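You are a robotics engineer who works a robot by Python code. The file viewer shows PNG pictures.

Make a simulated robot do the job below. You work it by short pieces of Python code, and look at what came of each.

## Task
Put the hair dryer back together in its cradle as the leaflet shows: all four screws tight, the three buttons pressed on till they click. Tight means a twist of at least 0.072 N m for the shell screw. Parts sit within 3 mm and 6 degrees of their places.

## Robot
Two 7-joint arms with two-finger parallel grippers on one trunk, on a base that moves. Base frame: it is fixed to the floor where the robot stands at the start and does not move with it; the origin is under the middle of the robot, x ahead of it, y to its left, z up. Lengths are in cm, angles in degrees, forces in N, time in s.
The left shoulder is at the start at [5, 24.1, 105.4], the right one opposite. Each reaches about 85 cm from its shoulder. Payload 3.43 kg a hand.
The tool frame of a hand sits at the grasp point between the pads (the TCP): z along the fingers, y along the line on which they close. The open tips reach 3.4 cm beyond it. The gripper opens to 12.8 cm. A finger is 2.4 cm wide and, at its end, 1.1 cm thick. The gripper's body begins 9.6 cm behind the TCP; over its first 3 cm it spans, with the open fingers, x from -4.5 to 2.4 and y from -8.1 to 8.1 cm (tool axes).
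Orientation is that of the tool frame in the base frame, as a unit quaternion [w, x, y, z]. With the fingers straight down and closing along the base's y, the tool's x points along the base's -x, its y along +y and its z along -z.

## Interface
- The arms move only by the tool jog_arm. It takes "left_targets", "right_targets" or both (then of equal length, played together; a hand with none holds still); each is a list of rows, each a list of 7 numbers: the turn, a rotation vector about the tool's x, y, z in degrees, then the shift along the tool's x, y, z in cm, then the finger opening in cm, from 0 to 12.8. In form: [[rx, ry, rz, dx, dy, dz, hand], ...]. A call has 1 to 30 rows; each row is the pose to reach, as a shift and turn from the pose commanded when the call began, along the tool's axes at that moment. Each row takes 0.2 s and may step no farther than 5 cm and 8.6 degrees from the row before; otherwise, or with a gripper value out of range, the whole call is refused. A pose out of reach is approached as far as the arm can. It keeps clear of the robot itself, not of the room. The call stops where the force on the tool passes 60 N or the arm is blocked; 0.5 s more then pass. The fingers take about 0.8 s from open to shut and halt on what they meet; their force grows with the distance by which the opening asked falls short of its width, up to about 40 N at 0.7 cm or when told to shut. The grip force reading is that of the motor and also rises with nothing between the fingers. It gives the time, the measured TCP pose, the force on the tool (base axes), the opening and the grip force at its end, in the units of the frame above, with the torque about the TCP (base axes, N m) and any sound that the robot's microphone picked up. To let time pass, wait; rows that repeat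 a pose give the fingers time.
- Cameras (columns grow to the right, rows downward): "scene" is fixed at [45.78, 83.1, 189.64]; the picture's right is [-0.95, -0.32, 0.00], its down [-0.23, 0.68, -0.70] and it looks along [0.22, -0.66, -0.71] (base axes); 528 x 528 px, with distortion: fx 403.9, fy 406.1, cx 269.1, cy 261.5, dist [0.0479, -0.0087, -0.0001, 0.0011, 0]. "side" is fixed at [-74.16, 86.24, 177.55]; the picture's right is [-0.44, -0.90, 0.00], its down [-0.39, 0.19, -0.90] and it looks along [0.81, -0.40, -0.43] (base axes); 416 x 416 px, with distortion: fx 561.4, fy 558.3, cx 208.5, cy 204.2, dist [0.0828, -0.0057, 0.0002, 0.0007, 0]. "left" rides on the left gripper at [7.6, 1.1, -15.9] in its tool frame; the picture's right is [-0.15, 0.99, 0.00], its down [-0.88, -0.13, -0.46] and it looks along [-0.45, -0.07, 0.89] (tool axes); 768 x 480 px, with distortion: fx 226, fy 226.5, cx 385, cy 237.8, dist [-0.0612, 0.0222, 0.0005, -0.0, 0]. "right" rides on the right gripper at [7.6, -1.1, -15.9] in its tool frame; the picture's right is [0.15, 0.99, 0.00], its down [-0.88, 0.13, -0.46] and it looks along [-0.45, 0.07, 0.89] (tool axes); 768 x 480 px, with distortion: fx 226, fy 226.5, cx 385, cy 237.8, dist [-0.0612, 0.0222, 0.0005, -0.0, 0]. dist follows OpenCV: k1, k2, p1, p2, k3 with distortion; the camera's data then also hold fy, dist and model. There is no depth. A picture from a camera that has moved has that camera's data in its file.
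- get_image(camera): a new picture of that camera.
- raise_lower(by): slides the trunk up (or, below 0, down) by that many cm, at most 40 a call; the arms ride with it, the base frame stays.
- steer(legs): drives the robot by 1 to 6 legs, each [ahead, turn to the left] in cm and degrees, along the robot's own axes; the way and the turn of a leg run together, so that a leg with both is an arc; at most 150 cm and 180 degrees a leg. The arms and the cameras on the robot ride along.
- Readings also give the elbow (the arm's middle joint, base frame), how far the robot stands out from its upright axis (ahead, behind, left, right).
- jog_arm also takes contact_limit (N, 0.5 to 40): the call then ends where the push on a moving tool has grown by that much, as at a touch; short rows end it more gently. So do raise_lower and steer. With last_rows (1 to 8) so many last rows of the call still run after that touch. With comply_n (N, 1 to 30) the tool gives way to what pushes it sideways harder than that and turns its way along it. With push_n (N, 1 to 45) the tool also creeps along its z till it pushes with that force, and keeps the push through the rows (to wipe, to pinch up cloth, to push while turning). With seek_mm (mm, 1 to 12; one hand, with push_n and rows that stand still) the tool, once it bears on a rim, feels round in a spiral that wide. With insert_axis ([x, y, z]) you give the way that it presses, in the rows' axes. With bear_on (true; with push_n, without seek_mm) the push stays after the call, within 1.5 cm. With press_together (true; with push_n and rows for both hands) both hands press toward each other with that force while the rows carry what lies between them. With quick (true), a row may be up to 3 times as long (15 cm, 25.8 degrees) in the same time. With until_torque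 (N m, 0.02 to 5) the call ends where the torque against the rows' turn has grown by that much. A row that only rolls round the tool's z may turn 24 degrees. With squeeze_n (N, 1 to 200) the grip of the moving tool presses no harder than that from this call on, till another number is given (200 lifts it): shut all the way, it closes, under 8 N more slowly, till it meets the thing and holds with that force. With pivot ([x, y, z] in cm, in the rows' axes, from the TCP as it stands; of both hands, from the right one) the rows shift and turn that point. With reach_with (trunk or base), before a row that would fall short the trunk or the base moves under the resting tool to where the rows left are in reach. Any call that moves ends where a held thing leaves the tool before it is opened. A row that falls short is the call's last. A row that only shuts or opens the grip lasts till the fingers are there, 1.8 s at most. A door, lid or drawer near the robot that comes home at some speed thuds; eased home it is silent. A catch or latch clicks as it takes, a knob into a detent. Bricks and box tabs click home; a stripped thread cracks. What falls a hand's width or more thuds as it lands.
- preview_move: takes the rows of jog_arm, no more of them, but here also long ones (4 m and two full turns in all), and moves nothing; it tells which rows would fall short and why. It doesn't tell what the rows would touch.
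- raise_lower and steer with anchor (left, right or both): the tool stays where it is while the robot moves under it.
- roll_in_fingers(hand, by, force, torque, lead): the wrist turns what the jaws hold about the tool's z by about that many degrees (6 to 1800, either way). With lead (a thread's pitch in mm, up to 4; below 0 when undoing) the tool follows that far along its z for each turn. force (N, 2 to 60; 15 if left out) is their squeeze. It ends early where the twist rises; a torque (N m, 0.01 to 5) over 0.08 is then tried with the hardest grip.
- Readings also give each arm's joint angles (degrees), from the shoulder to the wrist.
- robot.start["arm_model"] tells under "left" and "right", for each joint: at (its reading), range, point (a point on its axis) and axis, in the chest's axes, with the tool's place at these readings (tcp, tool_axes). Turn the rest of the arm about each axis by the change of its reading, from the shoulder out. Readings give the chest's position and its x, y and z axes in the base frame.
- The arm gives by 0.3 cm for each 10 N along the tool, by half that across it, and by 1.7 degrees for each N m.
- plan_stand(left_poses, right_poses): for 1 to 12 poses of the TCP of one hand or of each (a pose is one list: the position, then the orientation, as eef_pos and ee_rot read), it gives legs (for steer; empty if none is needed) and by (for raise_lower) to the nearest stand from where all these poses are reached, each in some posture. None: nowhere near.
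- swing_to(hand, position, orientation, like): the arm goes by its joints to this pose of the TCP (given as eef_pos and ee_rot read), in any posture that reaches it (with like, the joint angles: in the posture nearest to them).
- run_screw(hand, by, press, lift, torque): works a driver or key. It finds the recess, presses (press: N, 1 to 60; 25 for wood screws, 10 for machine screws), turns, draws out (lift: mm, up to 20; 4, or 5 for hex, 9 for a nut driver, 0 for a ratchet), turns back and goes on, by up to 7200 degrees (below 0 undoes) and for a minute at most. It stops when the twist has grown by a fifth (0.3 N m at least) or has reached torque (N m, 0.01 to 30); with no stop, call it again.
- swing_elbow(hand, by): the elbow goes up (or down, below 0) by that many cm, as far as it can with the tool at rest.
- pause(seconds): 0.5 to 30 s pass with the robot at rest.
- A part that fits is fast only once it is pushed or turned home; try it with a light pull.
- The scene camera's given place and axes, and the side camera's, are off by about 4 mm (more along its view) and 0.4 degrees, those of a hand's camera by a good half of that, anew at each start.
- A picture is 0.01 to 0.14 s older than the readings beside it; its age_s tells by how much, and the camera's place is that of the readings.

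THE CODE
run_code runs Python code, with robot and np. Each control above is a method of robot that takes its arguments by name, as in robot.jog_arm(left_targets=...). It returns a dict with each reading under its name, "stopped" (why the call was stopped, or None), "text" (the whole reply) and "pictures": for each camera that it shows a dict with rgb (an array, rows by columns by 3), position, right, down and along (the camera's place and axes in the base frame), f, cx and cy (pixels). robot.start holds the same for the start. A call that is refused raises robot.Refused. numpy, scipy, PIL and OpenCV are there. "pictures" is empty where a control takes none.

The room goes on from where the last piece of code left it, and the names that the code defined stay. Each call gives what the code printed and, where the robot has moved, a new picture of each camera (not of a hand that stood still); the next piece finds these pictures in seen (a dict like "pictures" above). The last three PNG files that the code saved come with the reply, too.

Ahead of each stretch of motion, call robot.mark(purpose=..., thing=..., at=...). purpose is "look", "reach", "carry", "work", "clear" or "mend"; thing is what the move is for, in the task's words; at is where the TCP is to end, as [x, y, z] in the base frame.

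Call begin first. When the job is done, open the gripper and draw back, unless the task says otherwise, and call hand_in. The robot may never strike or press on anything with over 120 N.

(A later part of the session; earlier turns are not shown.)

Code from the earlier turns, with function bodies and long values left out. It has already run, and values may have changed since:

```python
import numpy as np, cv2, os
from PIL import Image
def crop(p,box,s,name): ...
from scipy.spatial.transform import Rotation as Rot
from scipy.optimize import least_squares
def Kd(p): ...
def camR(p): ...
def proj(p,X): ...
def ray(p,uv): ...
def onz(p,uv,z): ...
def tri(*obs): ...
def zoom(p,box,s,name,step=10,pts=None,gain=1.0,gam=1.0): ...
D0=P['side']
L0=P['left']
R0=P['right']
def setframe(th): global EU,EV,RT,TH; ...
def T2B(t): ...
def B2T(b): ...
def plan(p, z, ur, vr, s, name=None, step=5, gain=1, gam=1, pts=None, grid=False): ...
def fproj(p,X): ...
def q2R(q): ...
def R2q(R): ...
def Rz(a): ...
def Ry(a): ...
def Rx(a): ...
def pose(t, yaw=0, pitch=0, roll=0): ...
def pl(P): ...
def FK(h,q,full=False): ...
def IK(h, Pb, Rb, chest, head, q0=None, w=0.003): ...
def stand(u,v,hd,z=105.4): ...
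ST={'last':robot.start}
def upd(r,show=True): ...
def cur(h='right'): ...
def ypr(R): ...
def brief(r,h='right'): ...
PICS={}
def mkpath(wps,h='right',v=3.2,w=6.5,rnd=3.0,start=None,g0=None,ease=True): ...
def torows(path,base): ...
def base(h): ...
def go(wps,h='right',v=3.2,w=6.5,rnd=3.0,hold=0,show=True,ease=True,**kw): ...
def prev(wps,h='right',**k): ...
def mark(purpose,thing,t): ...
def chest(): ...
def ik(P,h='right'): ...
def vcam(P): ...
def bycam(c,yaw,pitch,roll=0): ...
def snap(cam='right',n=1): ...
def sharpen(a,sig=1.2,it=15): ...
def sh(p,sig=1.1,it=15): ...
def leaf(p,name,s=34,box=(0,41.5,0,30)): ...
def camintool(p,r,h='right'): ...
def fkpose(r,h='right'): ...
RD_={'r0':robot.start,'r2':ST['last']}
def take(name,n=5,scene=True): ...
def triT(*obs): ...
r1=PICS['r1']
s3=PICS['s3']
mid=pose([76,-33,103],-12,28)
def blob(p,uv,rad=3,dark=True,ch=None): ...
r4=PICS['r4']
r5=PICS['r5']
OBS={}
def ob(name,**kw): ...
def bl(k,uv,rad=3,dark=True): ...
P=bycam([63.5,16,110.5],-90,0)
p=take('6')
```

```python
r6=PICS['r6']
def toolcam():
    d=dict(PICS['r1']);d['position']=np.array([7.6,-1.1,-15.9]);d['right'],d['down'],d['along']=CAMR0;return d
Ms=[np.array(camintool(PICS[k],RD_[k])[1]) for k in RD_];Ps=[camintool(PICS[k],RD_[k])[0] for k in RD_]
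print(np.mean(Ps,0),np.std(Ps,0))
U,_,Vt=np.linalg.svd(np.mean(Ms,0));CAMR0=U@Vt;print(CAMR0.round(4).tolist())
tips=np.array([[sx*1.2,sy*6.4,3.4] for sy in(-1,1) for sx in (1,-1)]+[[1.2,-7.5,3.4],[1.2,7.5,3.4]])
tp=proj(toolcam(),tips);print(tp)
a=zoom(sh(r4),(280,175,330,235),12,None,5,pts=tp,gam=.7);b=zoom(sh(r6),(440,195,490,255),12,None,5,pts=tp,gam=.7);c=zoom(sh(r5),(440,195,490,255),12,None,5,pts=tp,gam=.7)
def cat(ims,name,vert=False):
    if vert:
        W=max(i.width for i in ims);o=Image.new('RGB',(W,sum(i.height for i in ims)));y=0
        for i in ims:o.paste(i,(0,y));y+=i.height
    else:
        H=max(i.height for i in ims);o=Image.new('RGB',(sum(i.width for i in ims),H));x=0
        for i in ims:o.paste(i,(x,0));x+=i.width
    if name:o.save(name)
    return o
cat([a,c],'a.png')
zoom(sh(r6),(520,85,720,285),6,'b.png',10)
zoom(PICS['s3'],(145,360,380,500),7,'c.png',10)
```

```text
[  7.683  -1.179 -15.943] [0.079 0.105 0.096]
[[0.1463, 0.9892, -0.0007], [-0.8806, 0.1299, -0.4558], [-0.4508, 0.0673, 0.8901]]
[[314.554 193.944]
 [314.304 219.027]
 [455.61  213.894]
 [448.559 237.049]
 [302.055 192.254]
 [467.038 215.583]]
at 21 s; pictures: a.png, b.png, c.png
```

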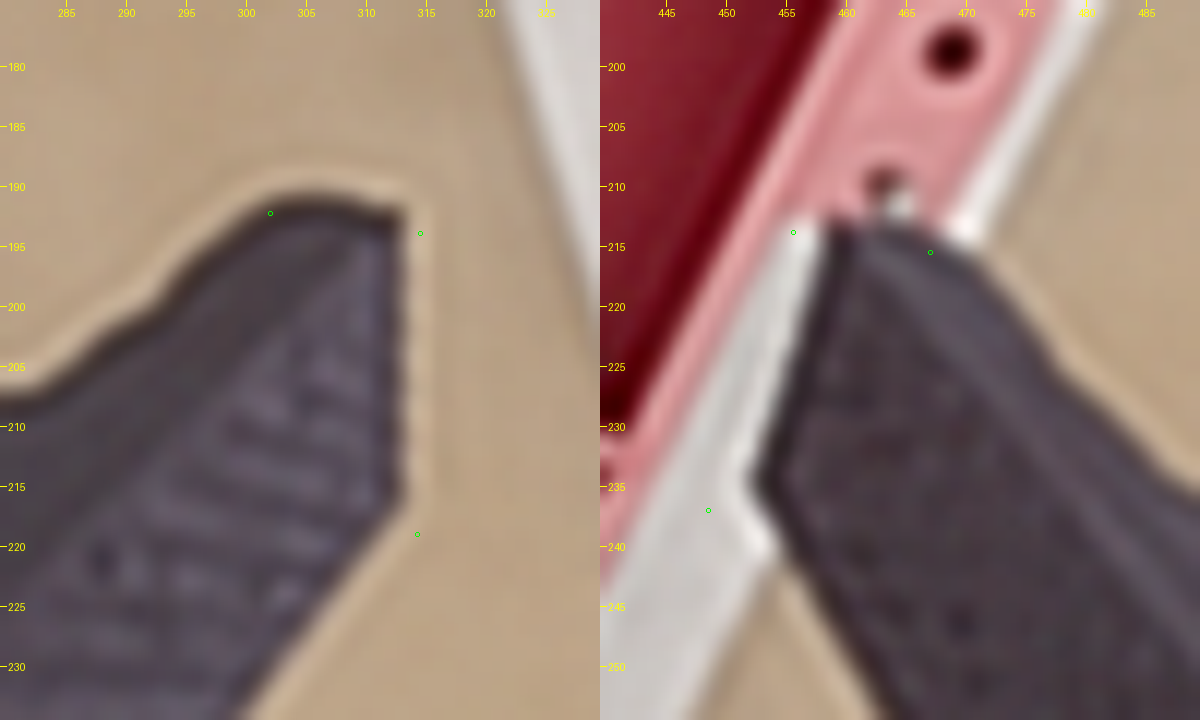

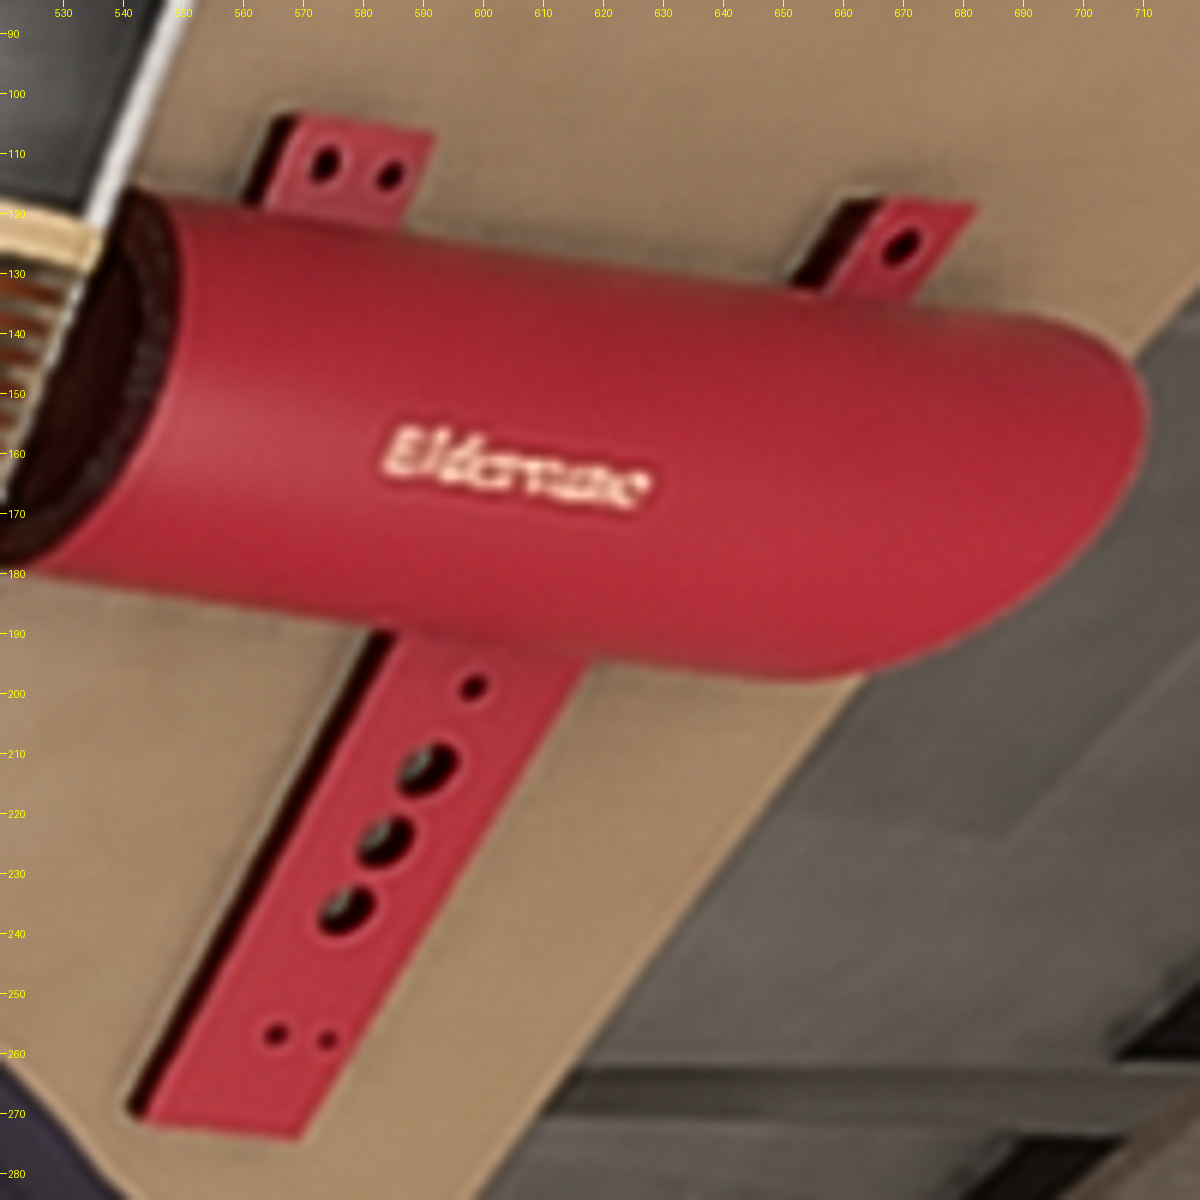

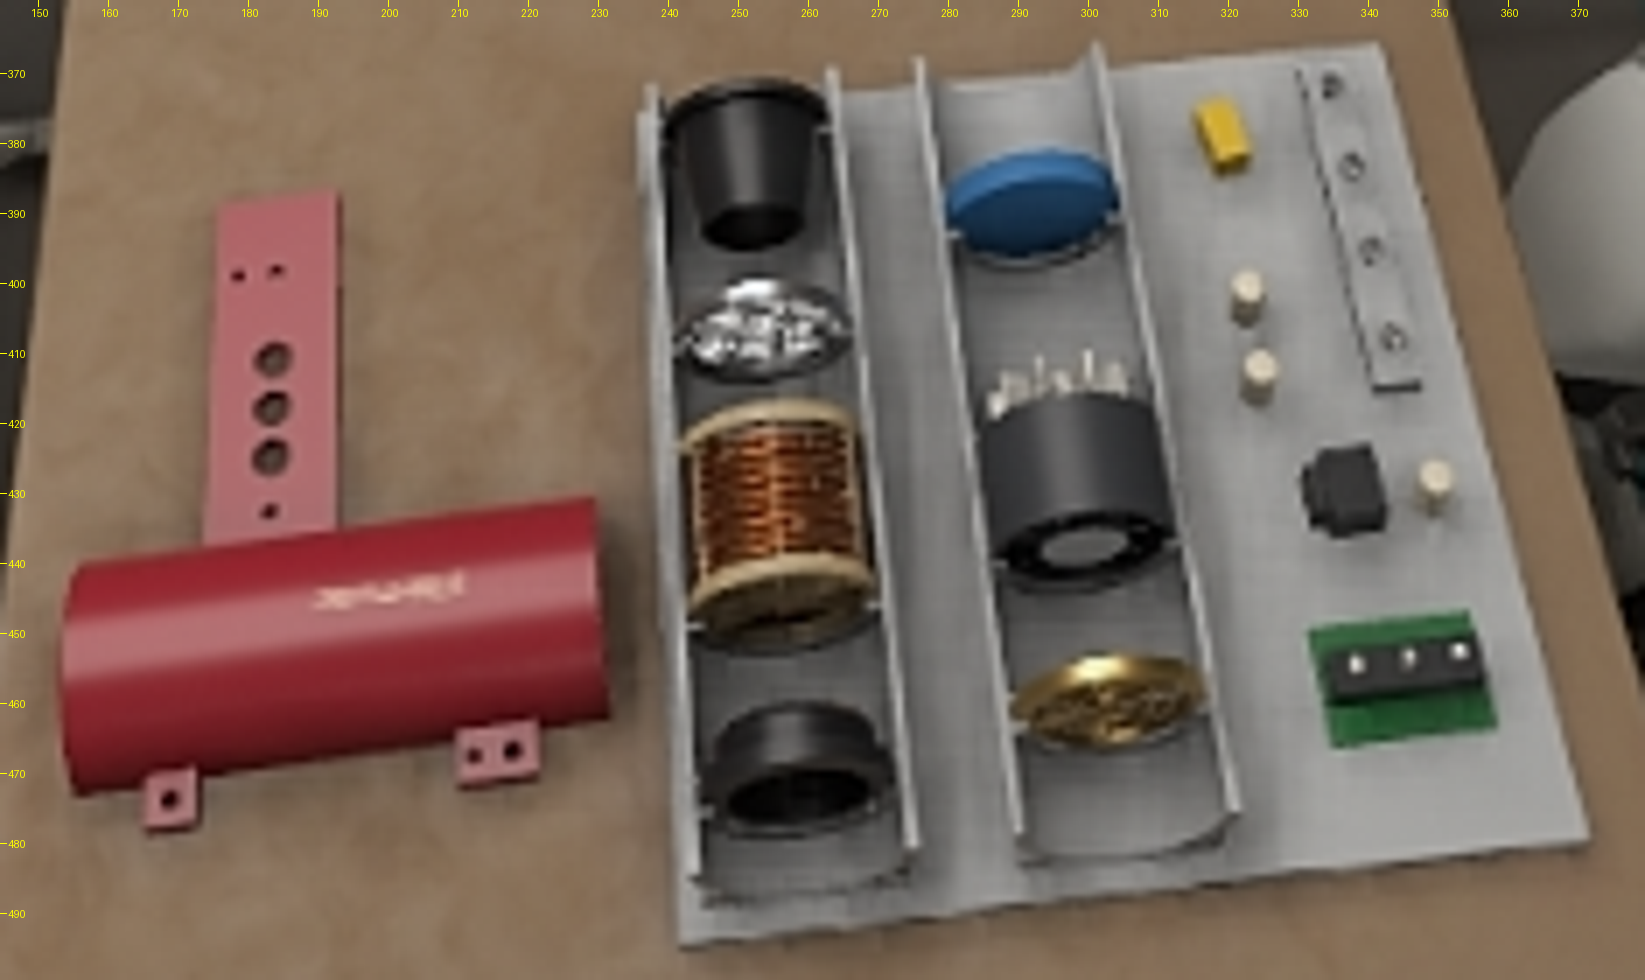

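```python
def bw(k,uv,rad=3): return blob(PICS[k],uv,rad,False,None)
ob('pin1',r6=bw('r6',(268.5,42.5),4),r1=bw('r1',(426.5,146),2.5),s3=bw('s3',(353,452.5),1.8),l0=bw('l0',(368.5,183.5),2.2))
ob('pin3',r6=bw('r6',(307.7,49),4),r1=bw('r1',(421.5,165),2.5),s3=bw('s3',(338.2,454.3),1.8))
ob('btnA',r6=(265.7,111),r1=bw('r1',(398.5,136.3),5),s3=(349.6,427.7),l0=bw('l0',(339,198.5),5))
ob('btnB',r6=(317,162),r1=bw('r1',(370.8,160),5),s3=(324.6,411.8),l0=bw('l0',(338,235),4.5))
ob('btnC',r1=bw('r1',(355.8,156),5),s3=(322.8,400.3),l0=bw('l0',(324.5,241.8),4.5))
ob('trNL',r1=(455.5,135),s3=(371.5,479),l0=(385.3,146),r0=(578,210.3),d0=(172.7,348))
ob('trNR',r1=(308.3,102.3),s3=(341.5,365.5),l0=(262,233.5),r0=(428,247))
ob('bd1',r6=(265,23.3),r1=(435.3,141.3),s3=(358.3,463.3));ob('bd2',r6=(324.7,33),r1=(428,170.3),s3=(334.8,466.3))
ob('bd3',r6=(323.7,77.7),r1=(410.7,166.7),s3=(331.3,449.6));ob('bd4',r6=(268.3,69.7),r1=(417.7,137.7),s3=(354.3,446.7))
ob('t1R',r6=(344,268),r1=(304,169.5),s3=(301,365.7));ob('t2R',r6=(396.7,274.5),s3=(275.7,367.7));ob('t3R',r6=(421.5,278),r1=(311,219.5),s3=(263.2,369))
ob('t4L',r6=(574,25),r1=(415.7,265.3),s3=(243.6,484.3))
ob('t1L',r1=(437,196.3),s3=(320.7,475.5));ob('t2L',r1=(428,226.5),s3=(290,478.5));ob('t3L',r1=(423.5,240.3),s3=(274.6,480.5))
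ob('u_front',r6=bl('r6',(573.7,111.7),4.5),s3=bl('s3',(217.6,466.7),2.4),r1=bl('r1',(388.5,273),2))
ob('u_pinA',r6=bl('r6',(584.5,113.5),4),s3=bl('s3',(212,467.4),2))
ob('u_rear',r6=bl('r6',(669.7,125.5),4.5),s3=bl('s3',(168.6,473.6),2.4))
ob('u_mid',r6=bl('r6',(598.3,199),3.8),s3=bl('s3',(183,432.5),2))
ob('u_end',r6=bl('r6',(565.5,256.8),3.3),s3=bl('s3',(184,398.2),2))
ob('u_pinB',r6=bl('r6',(574,257.8),3),s3=bl('s3',(178.5,398.8),2))
ob('plFR',r4=(336.7,222.7),s3=(243.6,289.6))
ob('plNR',r1=(136.3,70.5),s3=(317.6,283.6))
ob('plNL',l0=(238,256.3),r0=(392,262))
PICS['s3']['key']='s3'
def kind(k): return {'r':'R','l':'L','s':'S','d':'D'}[k[0]]
def adj(p,x):
    # x: 3 shift (camera axes, cm), 3 rotvec (camera axes, deg)
    d=dict(p);M=camR(p);U,_,Vt=np.linalg.svd(M);M=U@Vt
    d['position']=p['position']+x[:3]@M
    M2=(M.T@Rot.from_rotvec(np.radians(x[3:])).as_matrix()).T;d['right'],d['down'],d['along']=M2;return d
def tcpcam(k):
    r=RD_[k];Pt=np.array(r['right_eef_pos']);Rt=q2R(r['right_ee_rot']);d=dict(PICS[k])
    d['position']=Pt+Rt@np.array([7.6,-1.1,-15.9]);d['right'],d['down'],d['along']=CAMR0@Rt.T;return d
TIPOBS=[((1,-1),(313.2,191.8)),((-1,-1),(313.2,216.5)),((1,1),(458.3,212.7)),((-1,1),(452,235))]
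def BA(sp=0.08,sr=0.1,src='cam',usetips=True,extra=None):
    keys=sorted({k for o in OBS.values() for k in o});hk=[k for k in keys if k[0] in 'rl']
    names=[n for n in OBS if len(OBS[n])>1]
    B={k:(tcpcam(k) if src=='tcp' and k in RD_ else PICS[k]) for k in keys}
    X0=np.array([tri(*[(PICS[k],v) for k,v in OBS[n].items()])[0] for n in names])
    idx={k:[i for i,n in enumerate(names) if k in OBS[n]] for k in keys};UV={k:np.array([OBS[names[i]][k] for i in idx[k]]) for k in keys}
    def un(x):
        m=dict(zip('RLSD',x[:24].reshape(4,6)));n=dict(zip(hk,x[27:27+6*len(hk)].reshape(-1,6)));return m,n,x[24:27],x[27+6*len(hk):].reshape(-1,3)
    def f(x):
        m,n,tp,X=un(x);res=[]
        for k in keys:
            if idx[k]:
                c=adj(B[k],m[kind(k)]+n.get(k,0));res.append(((fproj(c,X[idx[k]])-UV[k])/(0.4 if k[0] in'rl' else 0.3)).ravel())
        if usetips:
            T=np.array([[a*(1.2+tp[0]),b*(6.4+tp[1]),3.4+tp[2]] for (a,b),_ in TIPOBS])
            res.append(((fproj(adj(toolcam(),m['R']),T)-[u for _,u in TIPOBS])/0.4).ravel())
        res.append(tp/[.05,.2,.1])
        for a in 'RL':res.append(m[a]/[.22,.22,.3,.25,.25,.25])
        for a in 'SD':res.append(m[a]/[.4,.4,.8,.4,.4,.4])
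        for k in hk:res.append(n[k]/([sp]*3+[sr]*3))
        if extra: res.append(np.array(extra(dict(zip(names,B2T(X))))))
        return np.concatenate(res)
    s=least_squares(f,np.r_[np.zeros(27+6*len(hk)),X0.ravel()],loss='soft_l1',f_scale=2)
    m,n,tp,X=un(s.x)
    cams={k:adj(B[k],m[kind(k)]+n.get(k,0)) for k in keys}
    cov=np.linalg.inv(s.jac.T@s.jac)
    return dict(m=m,n=n,tp=tp,X=dict(zip(names,B2T(X))),cams=cams,cost=s.cost,sd=np.sqrt(np.diag(cov))[:27])
def level(X):
    e=[(X[a][2]-X['ribN3'][2])/.03 for a in('ribF3','ribN4','ribF4','ribN2','ribF2','ribN1','ribF1')]
    e+=[(X[a][2]-X['hmid'][2])/.03 for a in('hrear','hfront','hend')]
    e+=[(X[a][2]-X['plFL'][2])/.05 for a in('plNL','plFR','plNR')]+[(X['trNL'][2]-X['trNR'][2])/.05]
    e+=[(X[a][2]-X['t1R'][2])/.05 for a in('t2R','t3R','t4L','t1L','t2L','t3L')]
    e+=[(X[a][2]-X['btnA'][2])/.05 for a in('btnB','btnC')]+[(X[a][2]-X['bd1'][2])/.05 for a in('bd2','bd3','bd4')]
    e+=[(X[a][2]-X['u_mid'][2])/.05 for a in('u_front','u_pinA','u_rear','u_end','u_pinB')]
    return e
for src in('cam','tcp'):
    b=BA(src=src,extra=level);print(src,b['cost'],b['tp']);print(b['m']);print(b['sd'][:6]);print(b['n'])
    if src=='cam':B1=b
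for n,x in B1['X'].items():
    print(n,x.round(2),(b['X'][n]-x).round(2),{k:(fproj(B1['cams'][k],T2B(x))[0]-v).round(1).tolist() for k,v in OBS[n].items()})
```

```text
cam 123.43412736077386 [-0.046  0.118 -0.022]
{'R': array([-0.098,  0.047,  0.237, -0.337,  0.013,  0.019]), 'L': array([ 0.251, -0.107,  0.008,  0.011,  0.028, -0.1  ]), 'S': array([ 0.147, -0.1  ,  0.354, -0.08 ,  0.118,  0.033]), 'D': array([ 0.023,  0.126, -0.126, -0.37 ,  0.053, -0.035])}
[0.047 0.063 0.157 0.128 0.108 0.095]
{'l0': array([ 0.029, -0.014,  0.001,  0.002,  0.004, -0.016]), 'r0': array([-0.035,  0.045, -0.01 , -0.067, -0.05 , -0.02 ]), 'r1': array([ 0.041, -0.047,  0.005, -0.02 ,  0.067,  0.1  ]), 'r4': array([ 0.021,  0.035,  0.021, -0.015,  0.045, -0.086]), 'r5': array([-0.122,  0.001, -0.055,  0.008, -0.052,  0.021]), 'r6': array([0.09 , 0.012, 0.059, 0.021, 0.007, 0.002])}
tcp 123.57563371062147 [-0.049  0.093 -0.02 ]
{'R': array([-0.108,  0.007,  0.317, -0.423,  0.023,  0.006]), 'L': array([ 0.298, -0.041,  0.088, -0.048,  0.065, -0.07 ]), 'S': array([ 0.094, -0.19 ,  0.483, -0.141,  0.098,  0.116]), 'D': array([ 0.006,  0.117, -0.121, -0.341,  0.011, -0.023])}
[0.047 0.063 0.159 0.13  0.107 0.096]
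{'l0': array([ 0.033, -0.005,  0.006, -0.008,  0.01 , -0.011]), 'r0': array([-0.037,  0.008, -0.004, -0.018, -0.058, -0.033]), 'r1': array([ 0.016, -0.001,  0.019, -0.073,  0.048,  0.14 ]), 'r4': array([-0.007,  0.078,  0.015, -0.029,  0.014, -0.043]), 'r5': array([-0.082, -0.015, -0.09 ,  0.016, -0.027,  0.028]), 'r6': array([ 0.012, -0.022,  0.084,  0.024, -0.019, -0.071])}
hmid [ 62.81 -27.37  84.86] [ 0.12  0.03 -0.03] {'r4': [0.1, -0.1], 'r5': [0.2, 0.0], 'r1': [-0.0, -0.2], 's3': [0.0, -0.2]}
hrear [ 72.38 -30.57  84.86] [ 0.11  0.04 -0.03] {'r4': [0.0, 0.1], 'r5': [0.1, -0.2], 'r1': [0.0, -0.2], 's3': [-0.0, -0.5]}
hfront [ 72.46 -18.62  84.85] [ 0.11 -0.   -0.03] {'r4': [1.2, -2.6], 'r5': [0.3, 1.2], 'r1': [-0.1, 0.1], 's3': [-0.5, -0.3]}
hend [ 53.32 -27.34  84.88] [ 0.17  0.03 -0.04] {'r4': [-0.3, -0.2], 'r1': [0.3, -0.0], 's3': [-2.1, 1.0]}
ribN3 [ 64.44 -23.38  84.8 ] [ 0.12  0.02 -0.06] {'r4': [-0.0, 0.2], 'r5': [-0.2, -0.1]}
ribF3 [ 70.83 -23.36  84.8 ] [ 0.11  0.02 -0.06] {'r4': [0.0, -0.0], 'r5': [0.0, 0.1]}
ribN4 [ 64.47 -27.96  84.8 ] [ 0.12  0.03 -0.06] {'r4': [0.0, 0.1], 'r5': [-0.2, -0.0]}
ribF4 [ 70.82 -27.95  84.8 ] [ 0.12  0.03 -0.06] {'r4': [-0.0, -0.2], 'r5': [0.2, 0.0]}
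ribN2 [ 64.37 -16.95  84.8 ] [ 0.12 -0.01 -0.07] {'r4': [-0.1, 0.4], 'r5': [-0.3, -0.3]}
ribF2 [ 70.81 -16.95  84.8 ] [ 0.1   0.   -0.06] {'r4': [0.0, -0.0], 'r5': [0.0, 0.0]}
ribN1 [ 64.37 -15.99  84.8 ] [ 0.11 -0.01 -0.07] {'r4': [-0.2, 0.5], 'r5': [-0.4, -0.4]}
ribF1 [ 70.79 -15.98  84.8 ] [ 0.1  -0.   -0.06] {'r4': [0.1, -0.2], 'r5': [0.1, 0.1]}
plFL [ 74.97 -12.54  80.92] [ 0.1  -0.01 -0.04] {'r4': [-0.1, 0.0], 'r5': [0.0, 0.1], 's3': [0.2, 0.5]}
plNL [ 48.68 -12.6   80.93] [ 0.17 -0.   -0.04] {'r5': [-0.0, -0.0], 'r1': [0.1, 0.2], 's3': [0.3, 0.6], 'l0': [-0.2, 0.4], 'r0': [-0.6, 0.0]}
pin1 [51.03 21.12 82.74] [ 0.17 -0.    0.  ] {'r6': [0.1, -0.1], 'r1': [-0.1, 0.1], 's3': [-0.1, -0.1], 'l0': [-0.2, -0.2]}
pin3 [54.79 21.19 82.6 ] [ 0.17 -0.01  0.  ] {'r6': [0.1, -0.1], 'r1': [-0.0, -0.2], 's3': [-0.1, -0.1]}
btnA [50.34 15.08 82.89] [ 0.17 -0.   -0.01] {'r6': [0.1, 0.1], 'r1': [0.2, -0.0], 's3': [0.1, -0.3], 'l0': [0.3, -0.1]}
btnB [56.03 10.39 82.89] [ 0.17 -0.01 -0.01] {'r6': [-0.0, 0.5], 'r1': [0.3, 0.0], 's3': [0.0, 0.0], 'l0': [0.3, -0.2]}
btnC [55.85  7.1  82.88] [ 0.16  0.   -0.01] {'r1': [0.1, 0.0], 's3': [0.1, -0.3], 'l0': [0.2, -0.0]}
trNL [47.59 26.88 80.46] [ 0.19 -0.01  0.  ] {'r1': [-0.3, -0.3], 's3': [-0.0, 0.4], 'l0': [-0.0, 0.3], 'r0': [-0.1, -0.2], 'd0': [0.0, 0.0]}
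trNR [47.67 -4.09 80.43] [0.17 0.03 0.  ] {'r1': [-0.1, -0.2], 's3': [-0.0, -0.1], 'l0': [-0.2, -0.1], 'r0': [0.4, 0.6]}
bd1 [49.82 23.09 80.66] [ 0.18 -0.    0.01] {'r6': [-0.1, 0.1], 'r1': [-0.0, 0.4], 's3': [0.2, -0.0]}
bd2 [55.9  23.19 80.66] [ 0.18 -0.01  0.01] {'r6': [0.1, -0.1], 'r1': [-0.1, -0.2], 's3': [-0.1, -0.1]}
bd3 [55.94 19.24 80.66] [ 0.18 -0.01  0.01] {'r6': [-0.0, -0.0], 'r1': [0.1, -0.2], 's3': [-0.1, -0.0]}
bd4 [49.85 19.16 80.67] [ 0.18 -0.    0.01] {'r6': [-0.0, 0.1], 'r1': [-0.2, 0.1], 's3': [0.0, 0.2]}
t1R [60.37 -2.95 84.53] [0.15 0.02 0.03] {'r6': [-0.1, 0.0], 'r1': [0.2, 0.4], 's3': [0.1, -0.2]}
t2R [67.78 -2.95 84.53] [0.14 0.01 0.03] {'r6': [-0.1, 0.1], 's3': [-0.0, 0.2]}
t3R [71.4  -2.88 84.56] [0.14 0.01 0.03] {'r6': [0.4, -0.5], 'r1': [-8.7, -1.4], 's3': [-0.0, 0.2]}
t4L [78.71 26.03 84.52] [ 0.17 -0.04  0.03] {'r6': [0.1, 0.1], 'r1': [0.2, -0.2], 's3': [0.0, -0.0]}
t1L [60.37 25.98 84.51] [ 0.17 -0.02  0.03] {'r1': [0.4, 0.2], 's3': [0.0, -0.2]}
t2L [67.73 25.96 84.53] [ 0.16 -0.03  0.03] {'r1': [-0.1, -0.0], 's3': [0.0, 0.1]}
t3L [71.41 25.98 84.53] [ 0.16 -0.03  0.03] {'r1': [0.1, -0.1], 's3': [-0.1, -0.0]}
u_front [84.98 20.41 80.87] [ 0.16 -0.04  0.03] {'r6': [-0.1, -0.1], 's3': [0.2, -0.1], 'r1': [-0.0, 2.9]}
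u_pinA [86.37 20.43 80.88] [ 0.16 -0.04  0.03] {'r6': [0.0, -0.0], 's3': [0.0, -0.0]}
u_rear [97.   20.69 80.88] [ 0.15 -0.05  0.03] {'r6': [0.1, 0.0], 's3': [0.1, -0.0]}
u_mid [94.03 11.14 80.89] [ 0.14 -0.04  0.03] {'r6': [-0.1, 0.1], 's3': [-0.1, 0.1]}
u_end [94.25  1.62 80.9 ] [ 0.12 -0.03  0.02] {'r6': [-0.1, 0.0], 's3': [-0.1, 0.1]}
u_pinB [95.75  1.67 80.9 ] [ 0.12 -0.03  0.02] {'r6': [-0.1, -0.1], 's3': [-0.1, -0.0]}
plFR [ 75.08 -36.42  80.9 ] [ 0.15  0.03 -0.04] {'r4': [0.1, 0.3], 's3': [0.4, -0.2]}
plNR [ 48.79 -36.39  80.92] [ 0.15  0.06 -0.04] {'r1': [-0.0, 0.1], 's3': [0.1, 0.0]}
at 21 s; pictures: none, as the robot has not moved
```

```python
del OBS['hfront']['r4'],OBS['hend']['s3'],OBS['t3R']['r1'],OBS['u_front']['r1']
RAW={k:v for k,v in PICS.items()}
def avgcam(k):
    a=RAW[k] if k in RAW else PICS[k];b=tcpcam(k);d=dict(a)
    d['position']=(a['position']+b['position'])/2;U,_,Vt=np.linalg.svd(camR(a)+camR(b));d['right'],d['down'],d['along']=U@Vt;return d
for k in RD_: PICS[k]=avgcam(k)
B1=BA(sp=0.06,sr=0.07,extra=level);print(B1['cost'],B1['m'],B1['tp'],B1['n'])
for n in['hmid','hrear','hfront','hend','ribN3','ribF3','ribN1','ribF1','t1R','t2R','t1L','t2L','t3L','t4L','trNL']:print(n,B1['X'][n].round(2))
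C=B1['cams']
plan(sh(C['r4'],1.0),84.8,(61,74),(-36,-13),65,'a.png',1,grid=True)
plan(sh(C['r6'],1.0),84.5,(59,80),(-4,27),50,'b.png',1,grid=True)
plan(sh(C['r5'],1.0),84.8,(61,74),(-36,-13),65,'c.png',1,grid=True)
```

```text
31.91432357890809 {'R': array([-0.096,  0.043,  0.431, -0.305, -0.005,  0.031]), 'L': array([ 0.242, -0.092,  0.126,  0.004,  0.08 , -0.102]), 'S': array([ 0.073, -0.186,  0.402, -0.126,  0.137,  0.101]), 'D': array([ 0.018,  0.128, -0.129, -0.377,  0.041, -0.032])} [-0.056  0.055 -0.03 ] {'l0': array([ 0.016, -0.007,  0.005,  0.   ,  0.006, -0.008]), 'r0': array([-0.031,  0.024, -0.009, -0.033, -0.034, -0.018]), 'r1': array([ 0.038, -0.014,  0.025,  0.001,  0.053,  0.043]), 'r4': array([-0.006,  0.032,  0.03 , -0.018, -0.001, -0.016]), 'r5': array([-0.069, -0.004, -0.066,  0.01 , -0.037, -0.003]), 'r6': array([0.022, 0.001, 0.034, 0.001, 0.005, 0.003])}
hmid [ 62.91 -27.36  84.78]
hrear [ 72.43 -30.56  84.77]
hfront [ 72.42 -18.53  84.78]
hend [ 53.48 -27.33  84.79]
ribN3 [ 64.55 -23.41  84.66]
ribF3 [ 70.93 -23.39  84.65]
ribN1 [ 64.48 -16.04  84.66]
ribF1 [ 70.89 -16.04  84.65]
t1R [60.42 -3.01 84.35]
t2R [67.84 -3.05 84.35]
t1L [60.44 25.93 84.34]
t2L [67.81 25.91 84.36]
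t3L [71.5  25.93 84.36]
t4L [78.84 25.98 84.37]
trNL [47.68 26.85 80.37]
at 21 s; pictures: a.png, b.png, c.png
```

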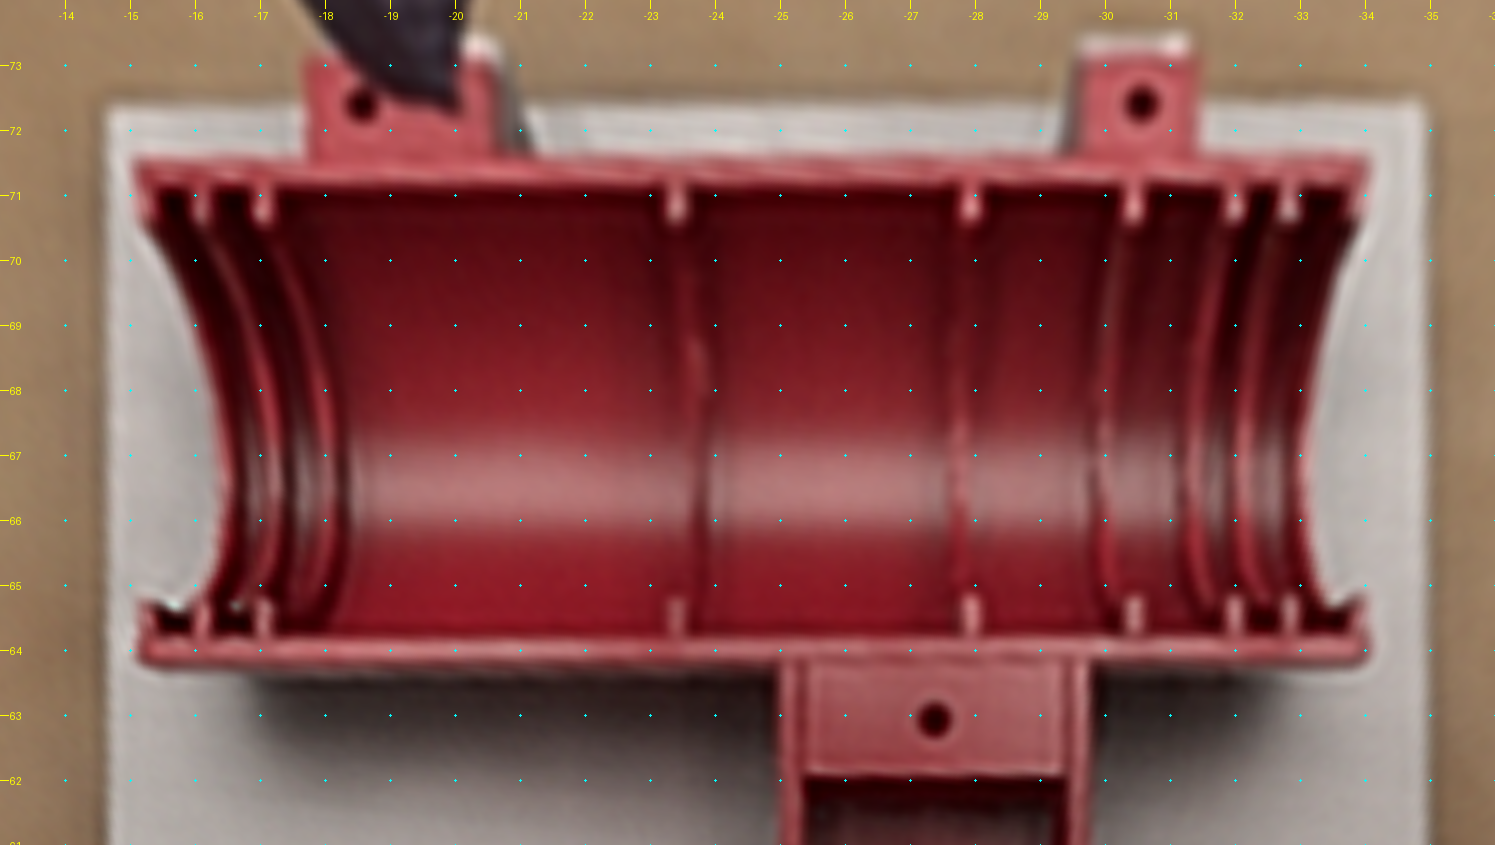

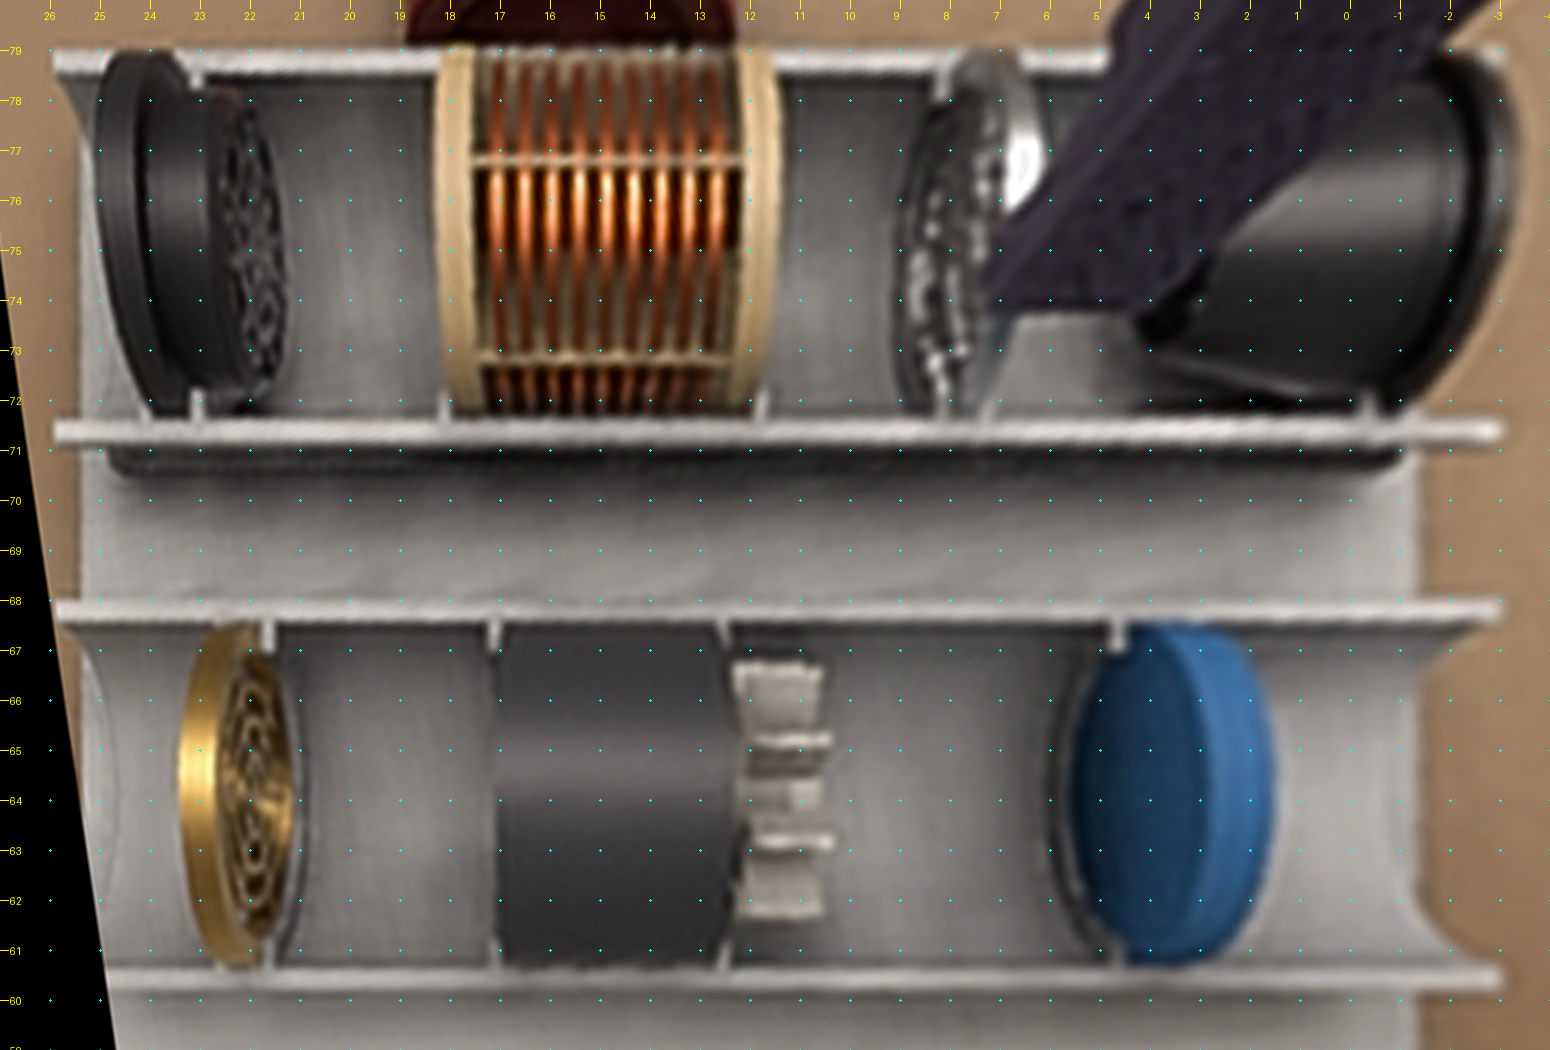

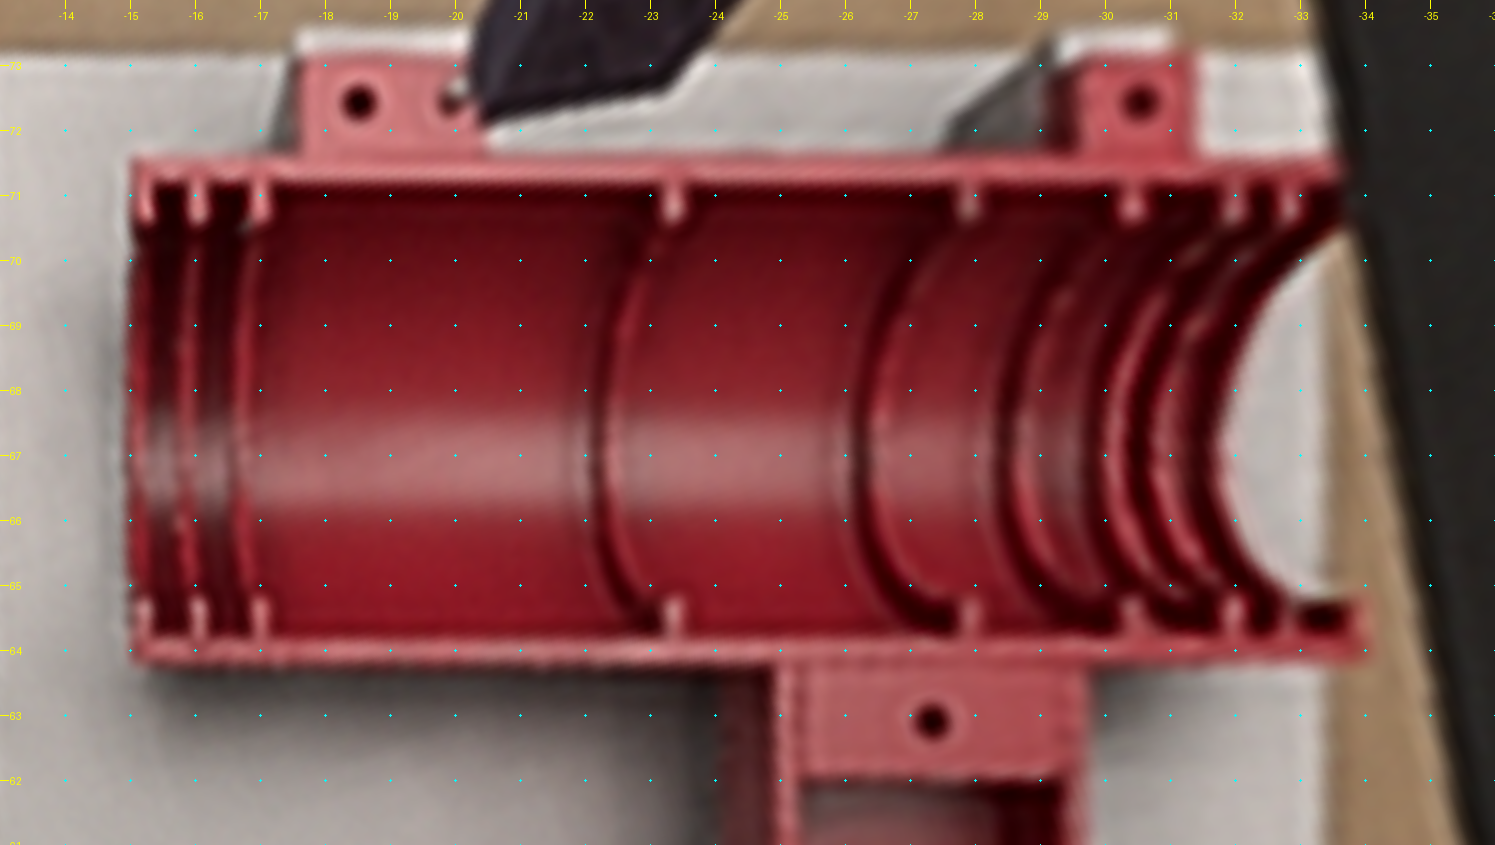

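```python
MOUNT=B1['m']['R'].copy();SADJ=B1['m']['S'].copy()
def take(name,n=4,scene=True):
    k='r'+name;RAW[k]=snap('right',n);RD_[k]=ST['last'];PICS[k]=avgcam(k);C[k]=adj(PICS[k],MOUNT)
    if scene: PICS['s'+name]=snap('scene',n);C['s'+name]=adj(PICS['s'+name],SADJ)
    return C[k]
def tcp_of(c):
    t=adj(toolcam(),MOUNT);R=camR(c).T@camR(t);return c['position']-R@t['position'],R
def wp(t,yaw=-90,g=None,pitch=0,roll=0):
    P,R=pose(t,yaw,pitch,roll);return (P,R,g)
mark('reach','the motor with its fan',[64.13,14.8,87.9])
r=go([wp([64.05,14.8,93.0],-90,8.0),wp([64.05,14.8,89.3],-90,8.0)],v=2.2,rnd=1.5)
c=take('7');print(B2T(tcp_of(c)[0]),ypr(tcp_of(c)[1]))
plan(sh(c,1.0),84.35,(58,72),(6,26),70,'a.png',1,grid=True)
```

```text
t 22.8 T [64.16 14.89 89.24] ypr [-89.8   0.1   0.1] F [ 0.4 -0.6  0.1] M [ 0.    0.01 -0.02] gap 7.98 grip 0.1 q [89.4, 3.7, -94.3, 92.9, -91.0, 85.8, 2.3] | stopped: None | right joints allow a turn about the tool's z of: [170.0, -170.0]
Traceback (most recent call last):
  File "code19", line 13, in <module>
    c=take('7');print(B2T(tcp_of(c)[0]),ypr(tcp_of(c)[1]))
  File "code19", line 4, in take
    k='r'+name;RAW[k]=snap('right',n);RD_[k]=ST['last'];PICS[k]=avgcam(k);C[k]=adj(PICS[k],MOUNT)
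                                                                ~~~~~~^^^
  File "code18", line 5, in avgcam
    a=RAW[k] if k in RAW else PICS[k];b=tcpcam(k);d=dict(a)
                                        ~~~~~~^^^
  File "code17", line 32, in tcpcam
    r=RD_[k];Pt=np.array(r['right_eef_pos']);Rt=q2R(r['right_ee_rot']);d=dict(PICS[k])
                                                                              ~~~~^^^
KeyError: 'r7'
at 23 s; pictures: scene, right, side
```

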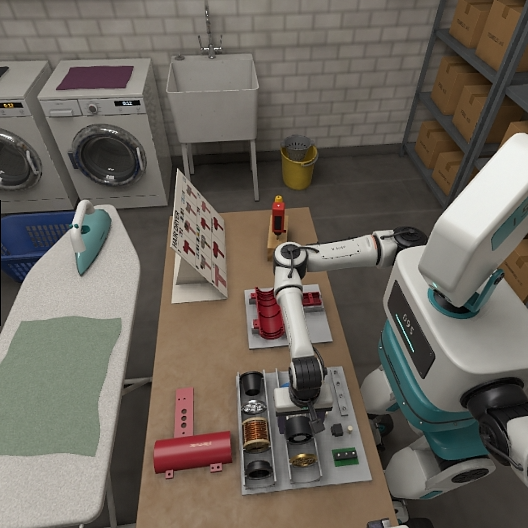

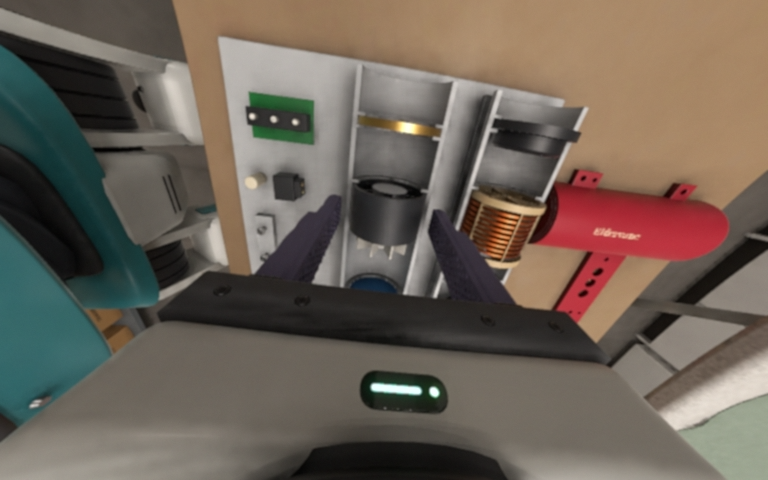

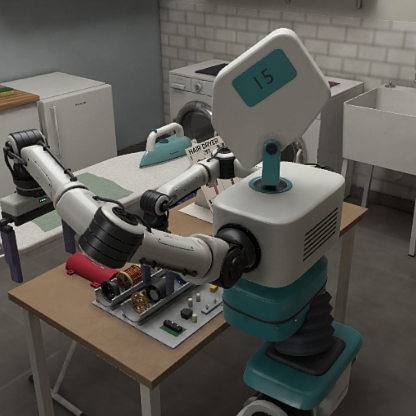

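```python
def take(name,n=4,scene=True):
    k='r'+name;RAW[k]=PICS[k]=snap('right',n);RD_[k]=ST['last'];PICS[k]=avgcam(k);C[k]=adj(PICS[k],MOUNT)
    if scene: PICS['s'+name]=snap('scene',n);C['s'+name]=adj(PICS['s'+name],SADJ)
    return C[k]
c=take('7');print(B2T(tcp_of(c)[0]),ypr(tcp_of(c)[1]))
plan(sh(c,1.0),84.35,(58,80),(6,27),55,'a.png',1,grid=True)
zoom(sh(c),(205,25,465,275),5,'b.png',10)
```

```text
[64.057 14.914 89.301] [-89.792   0.088   0.068]
at 23 s; pictures: a.png, b.png
```

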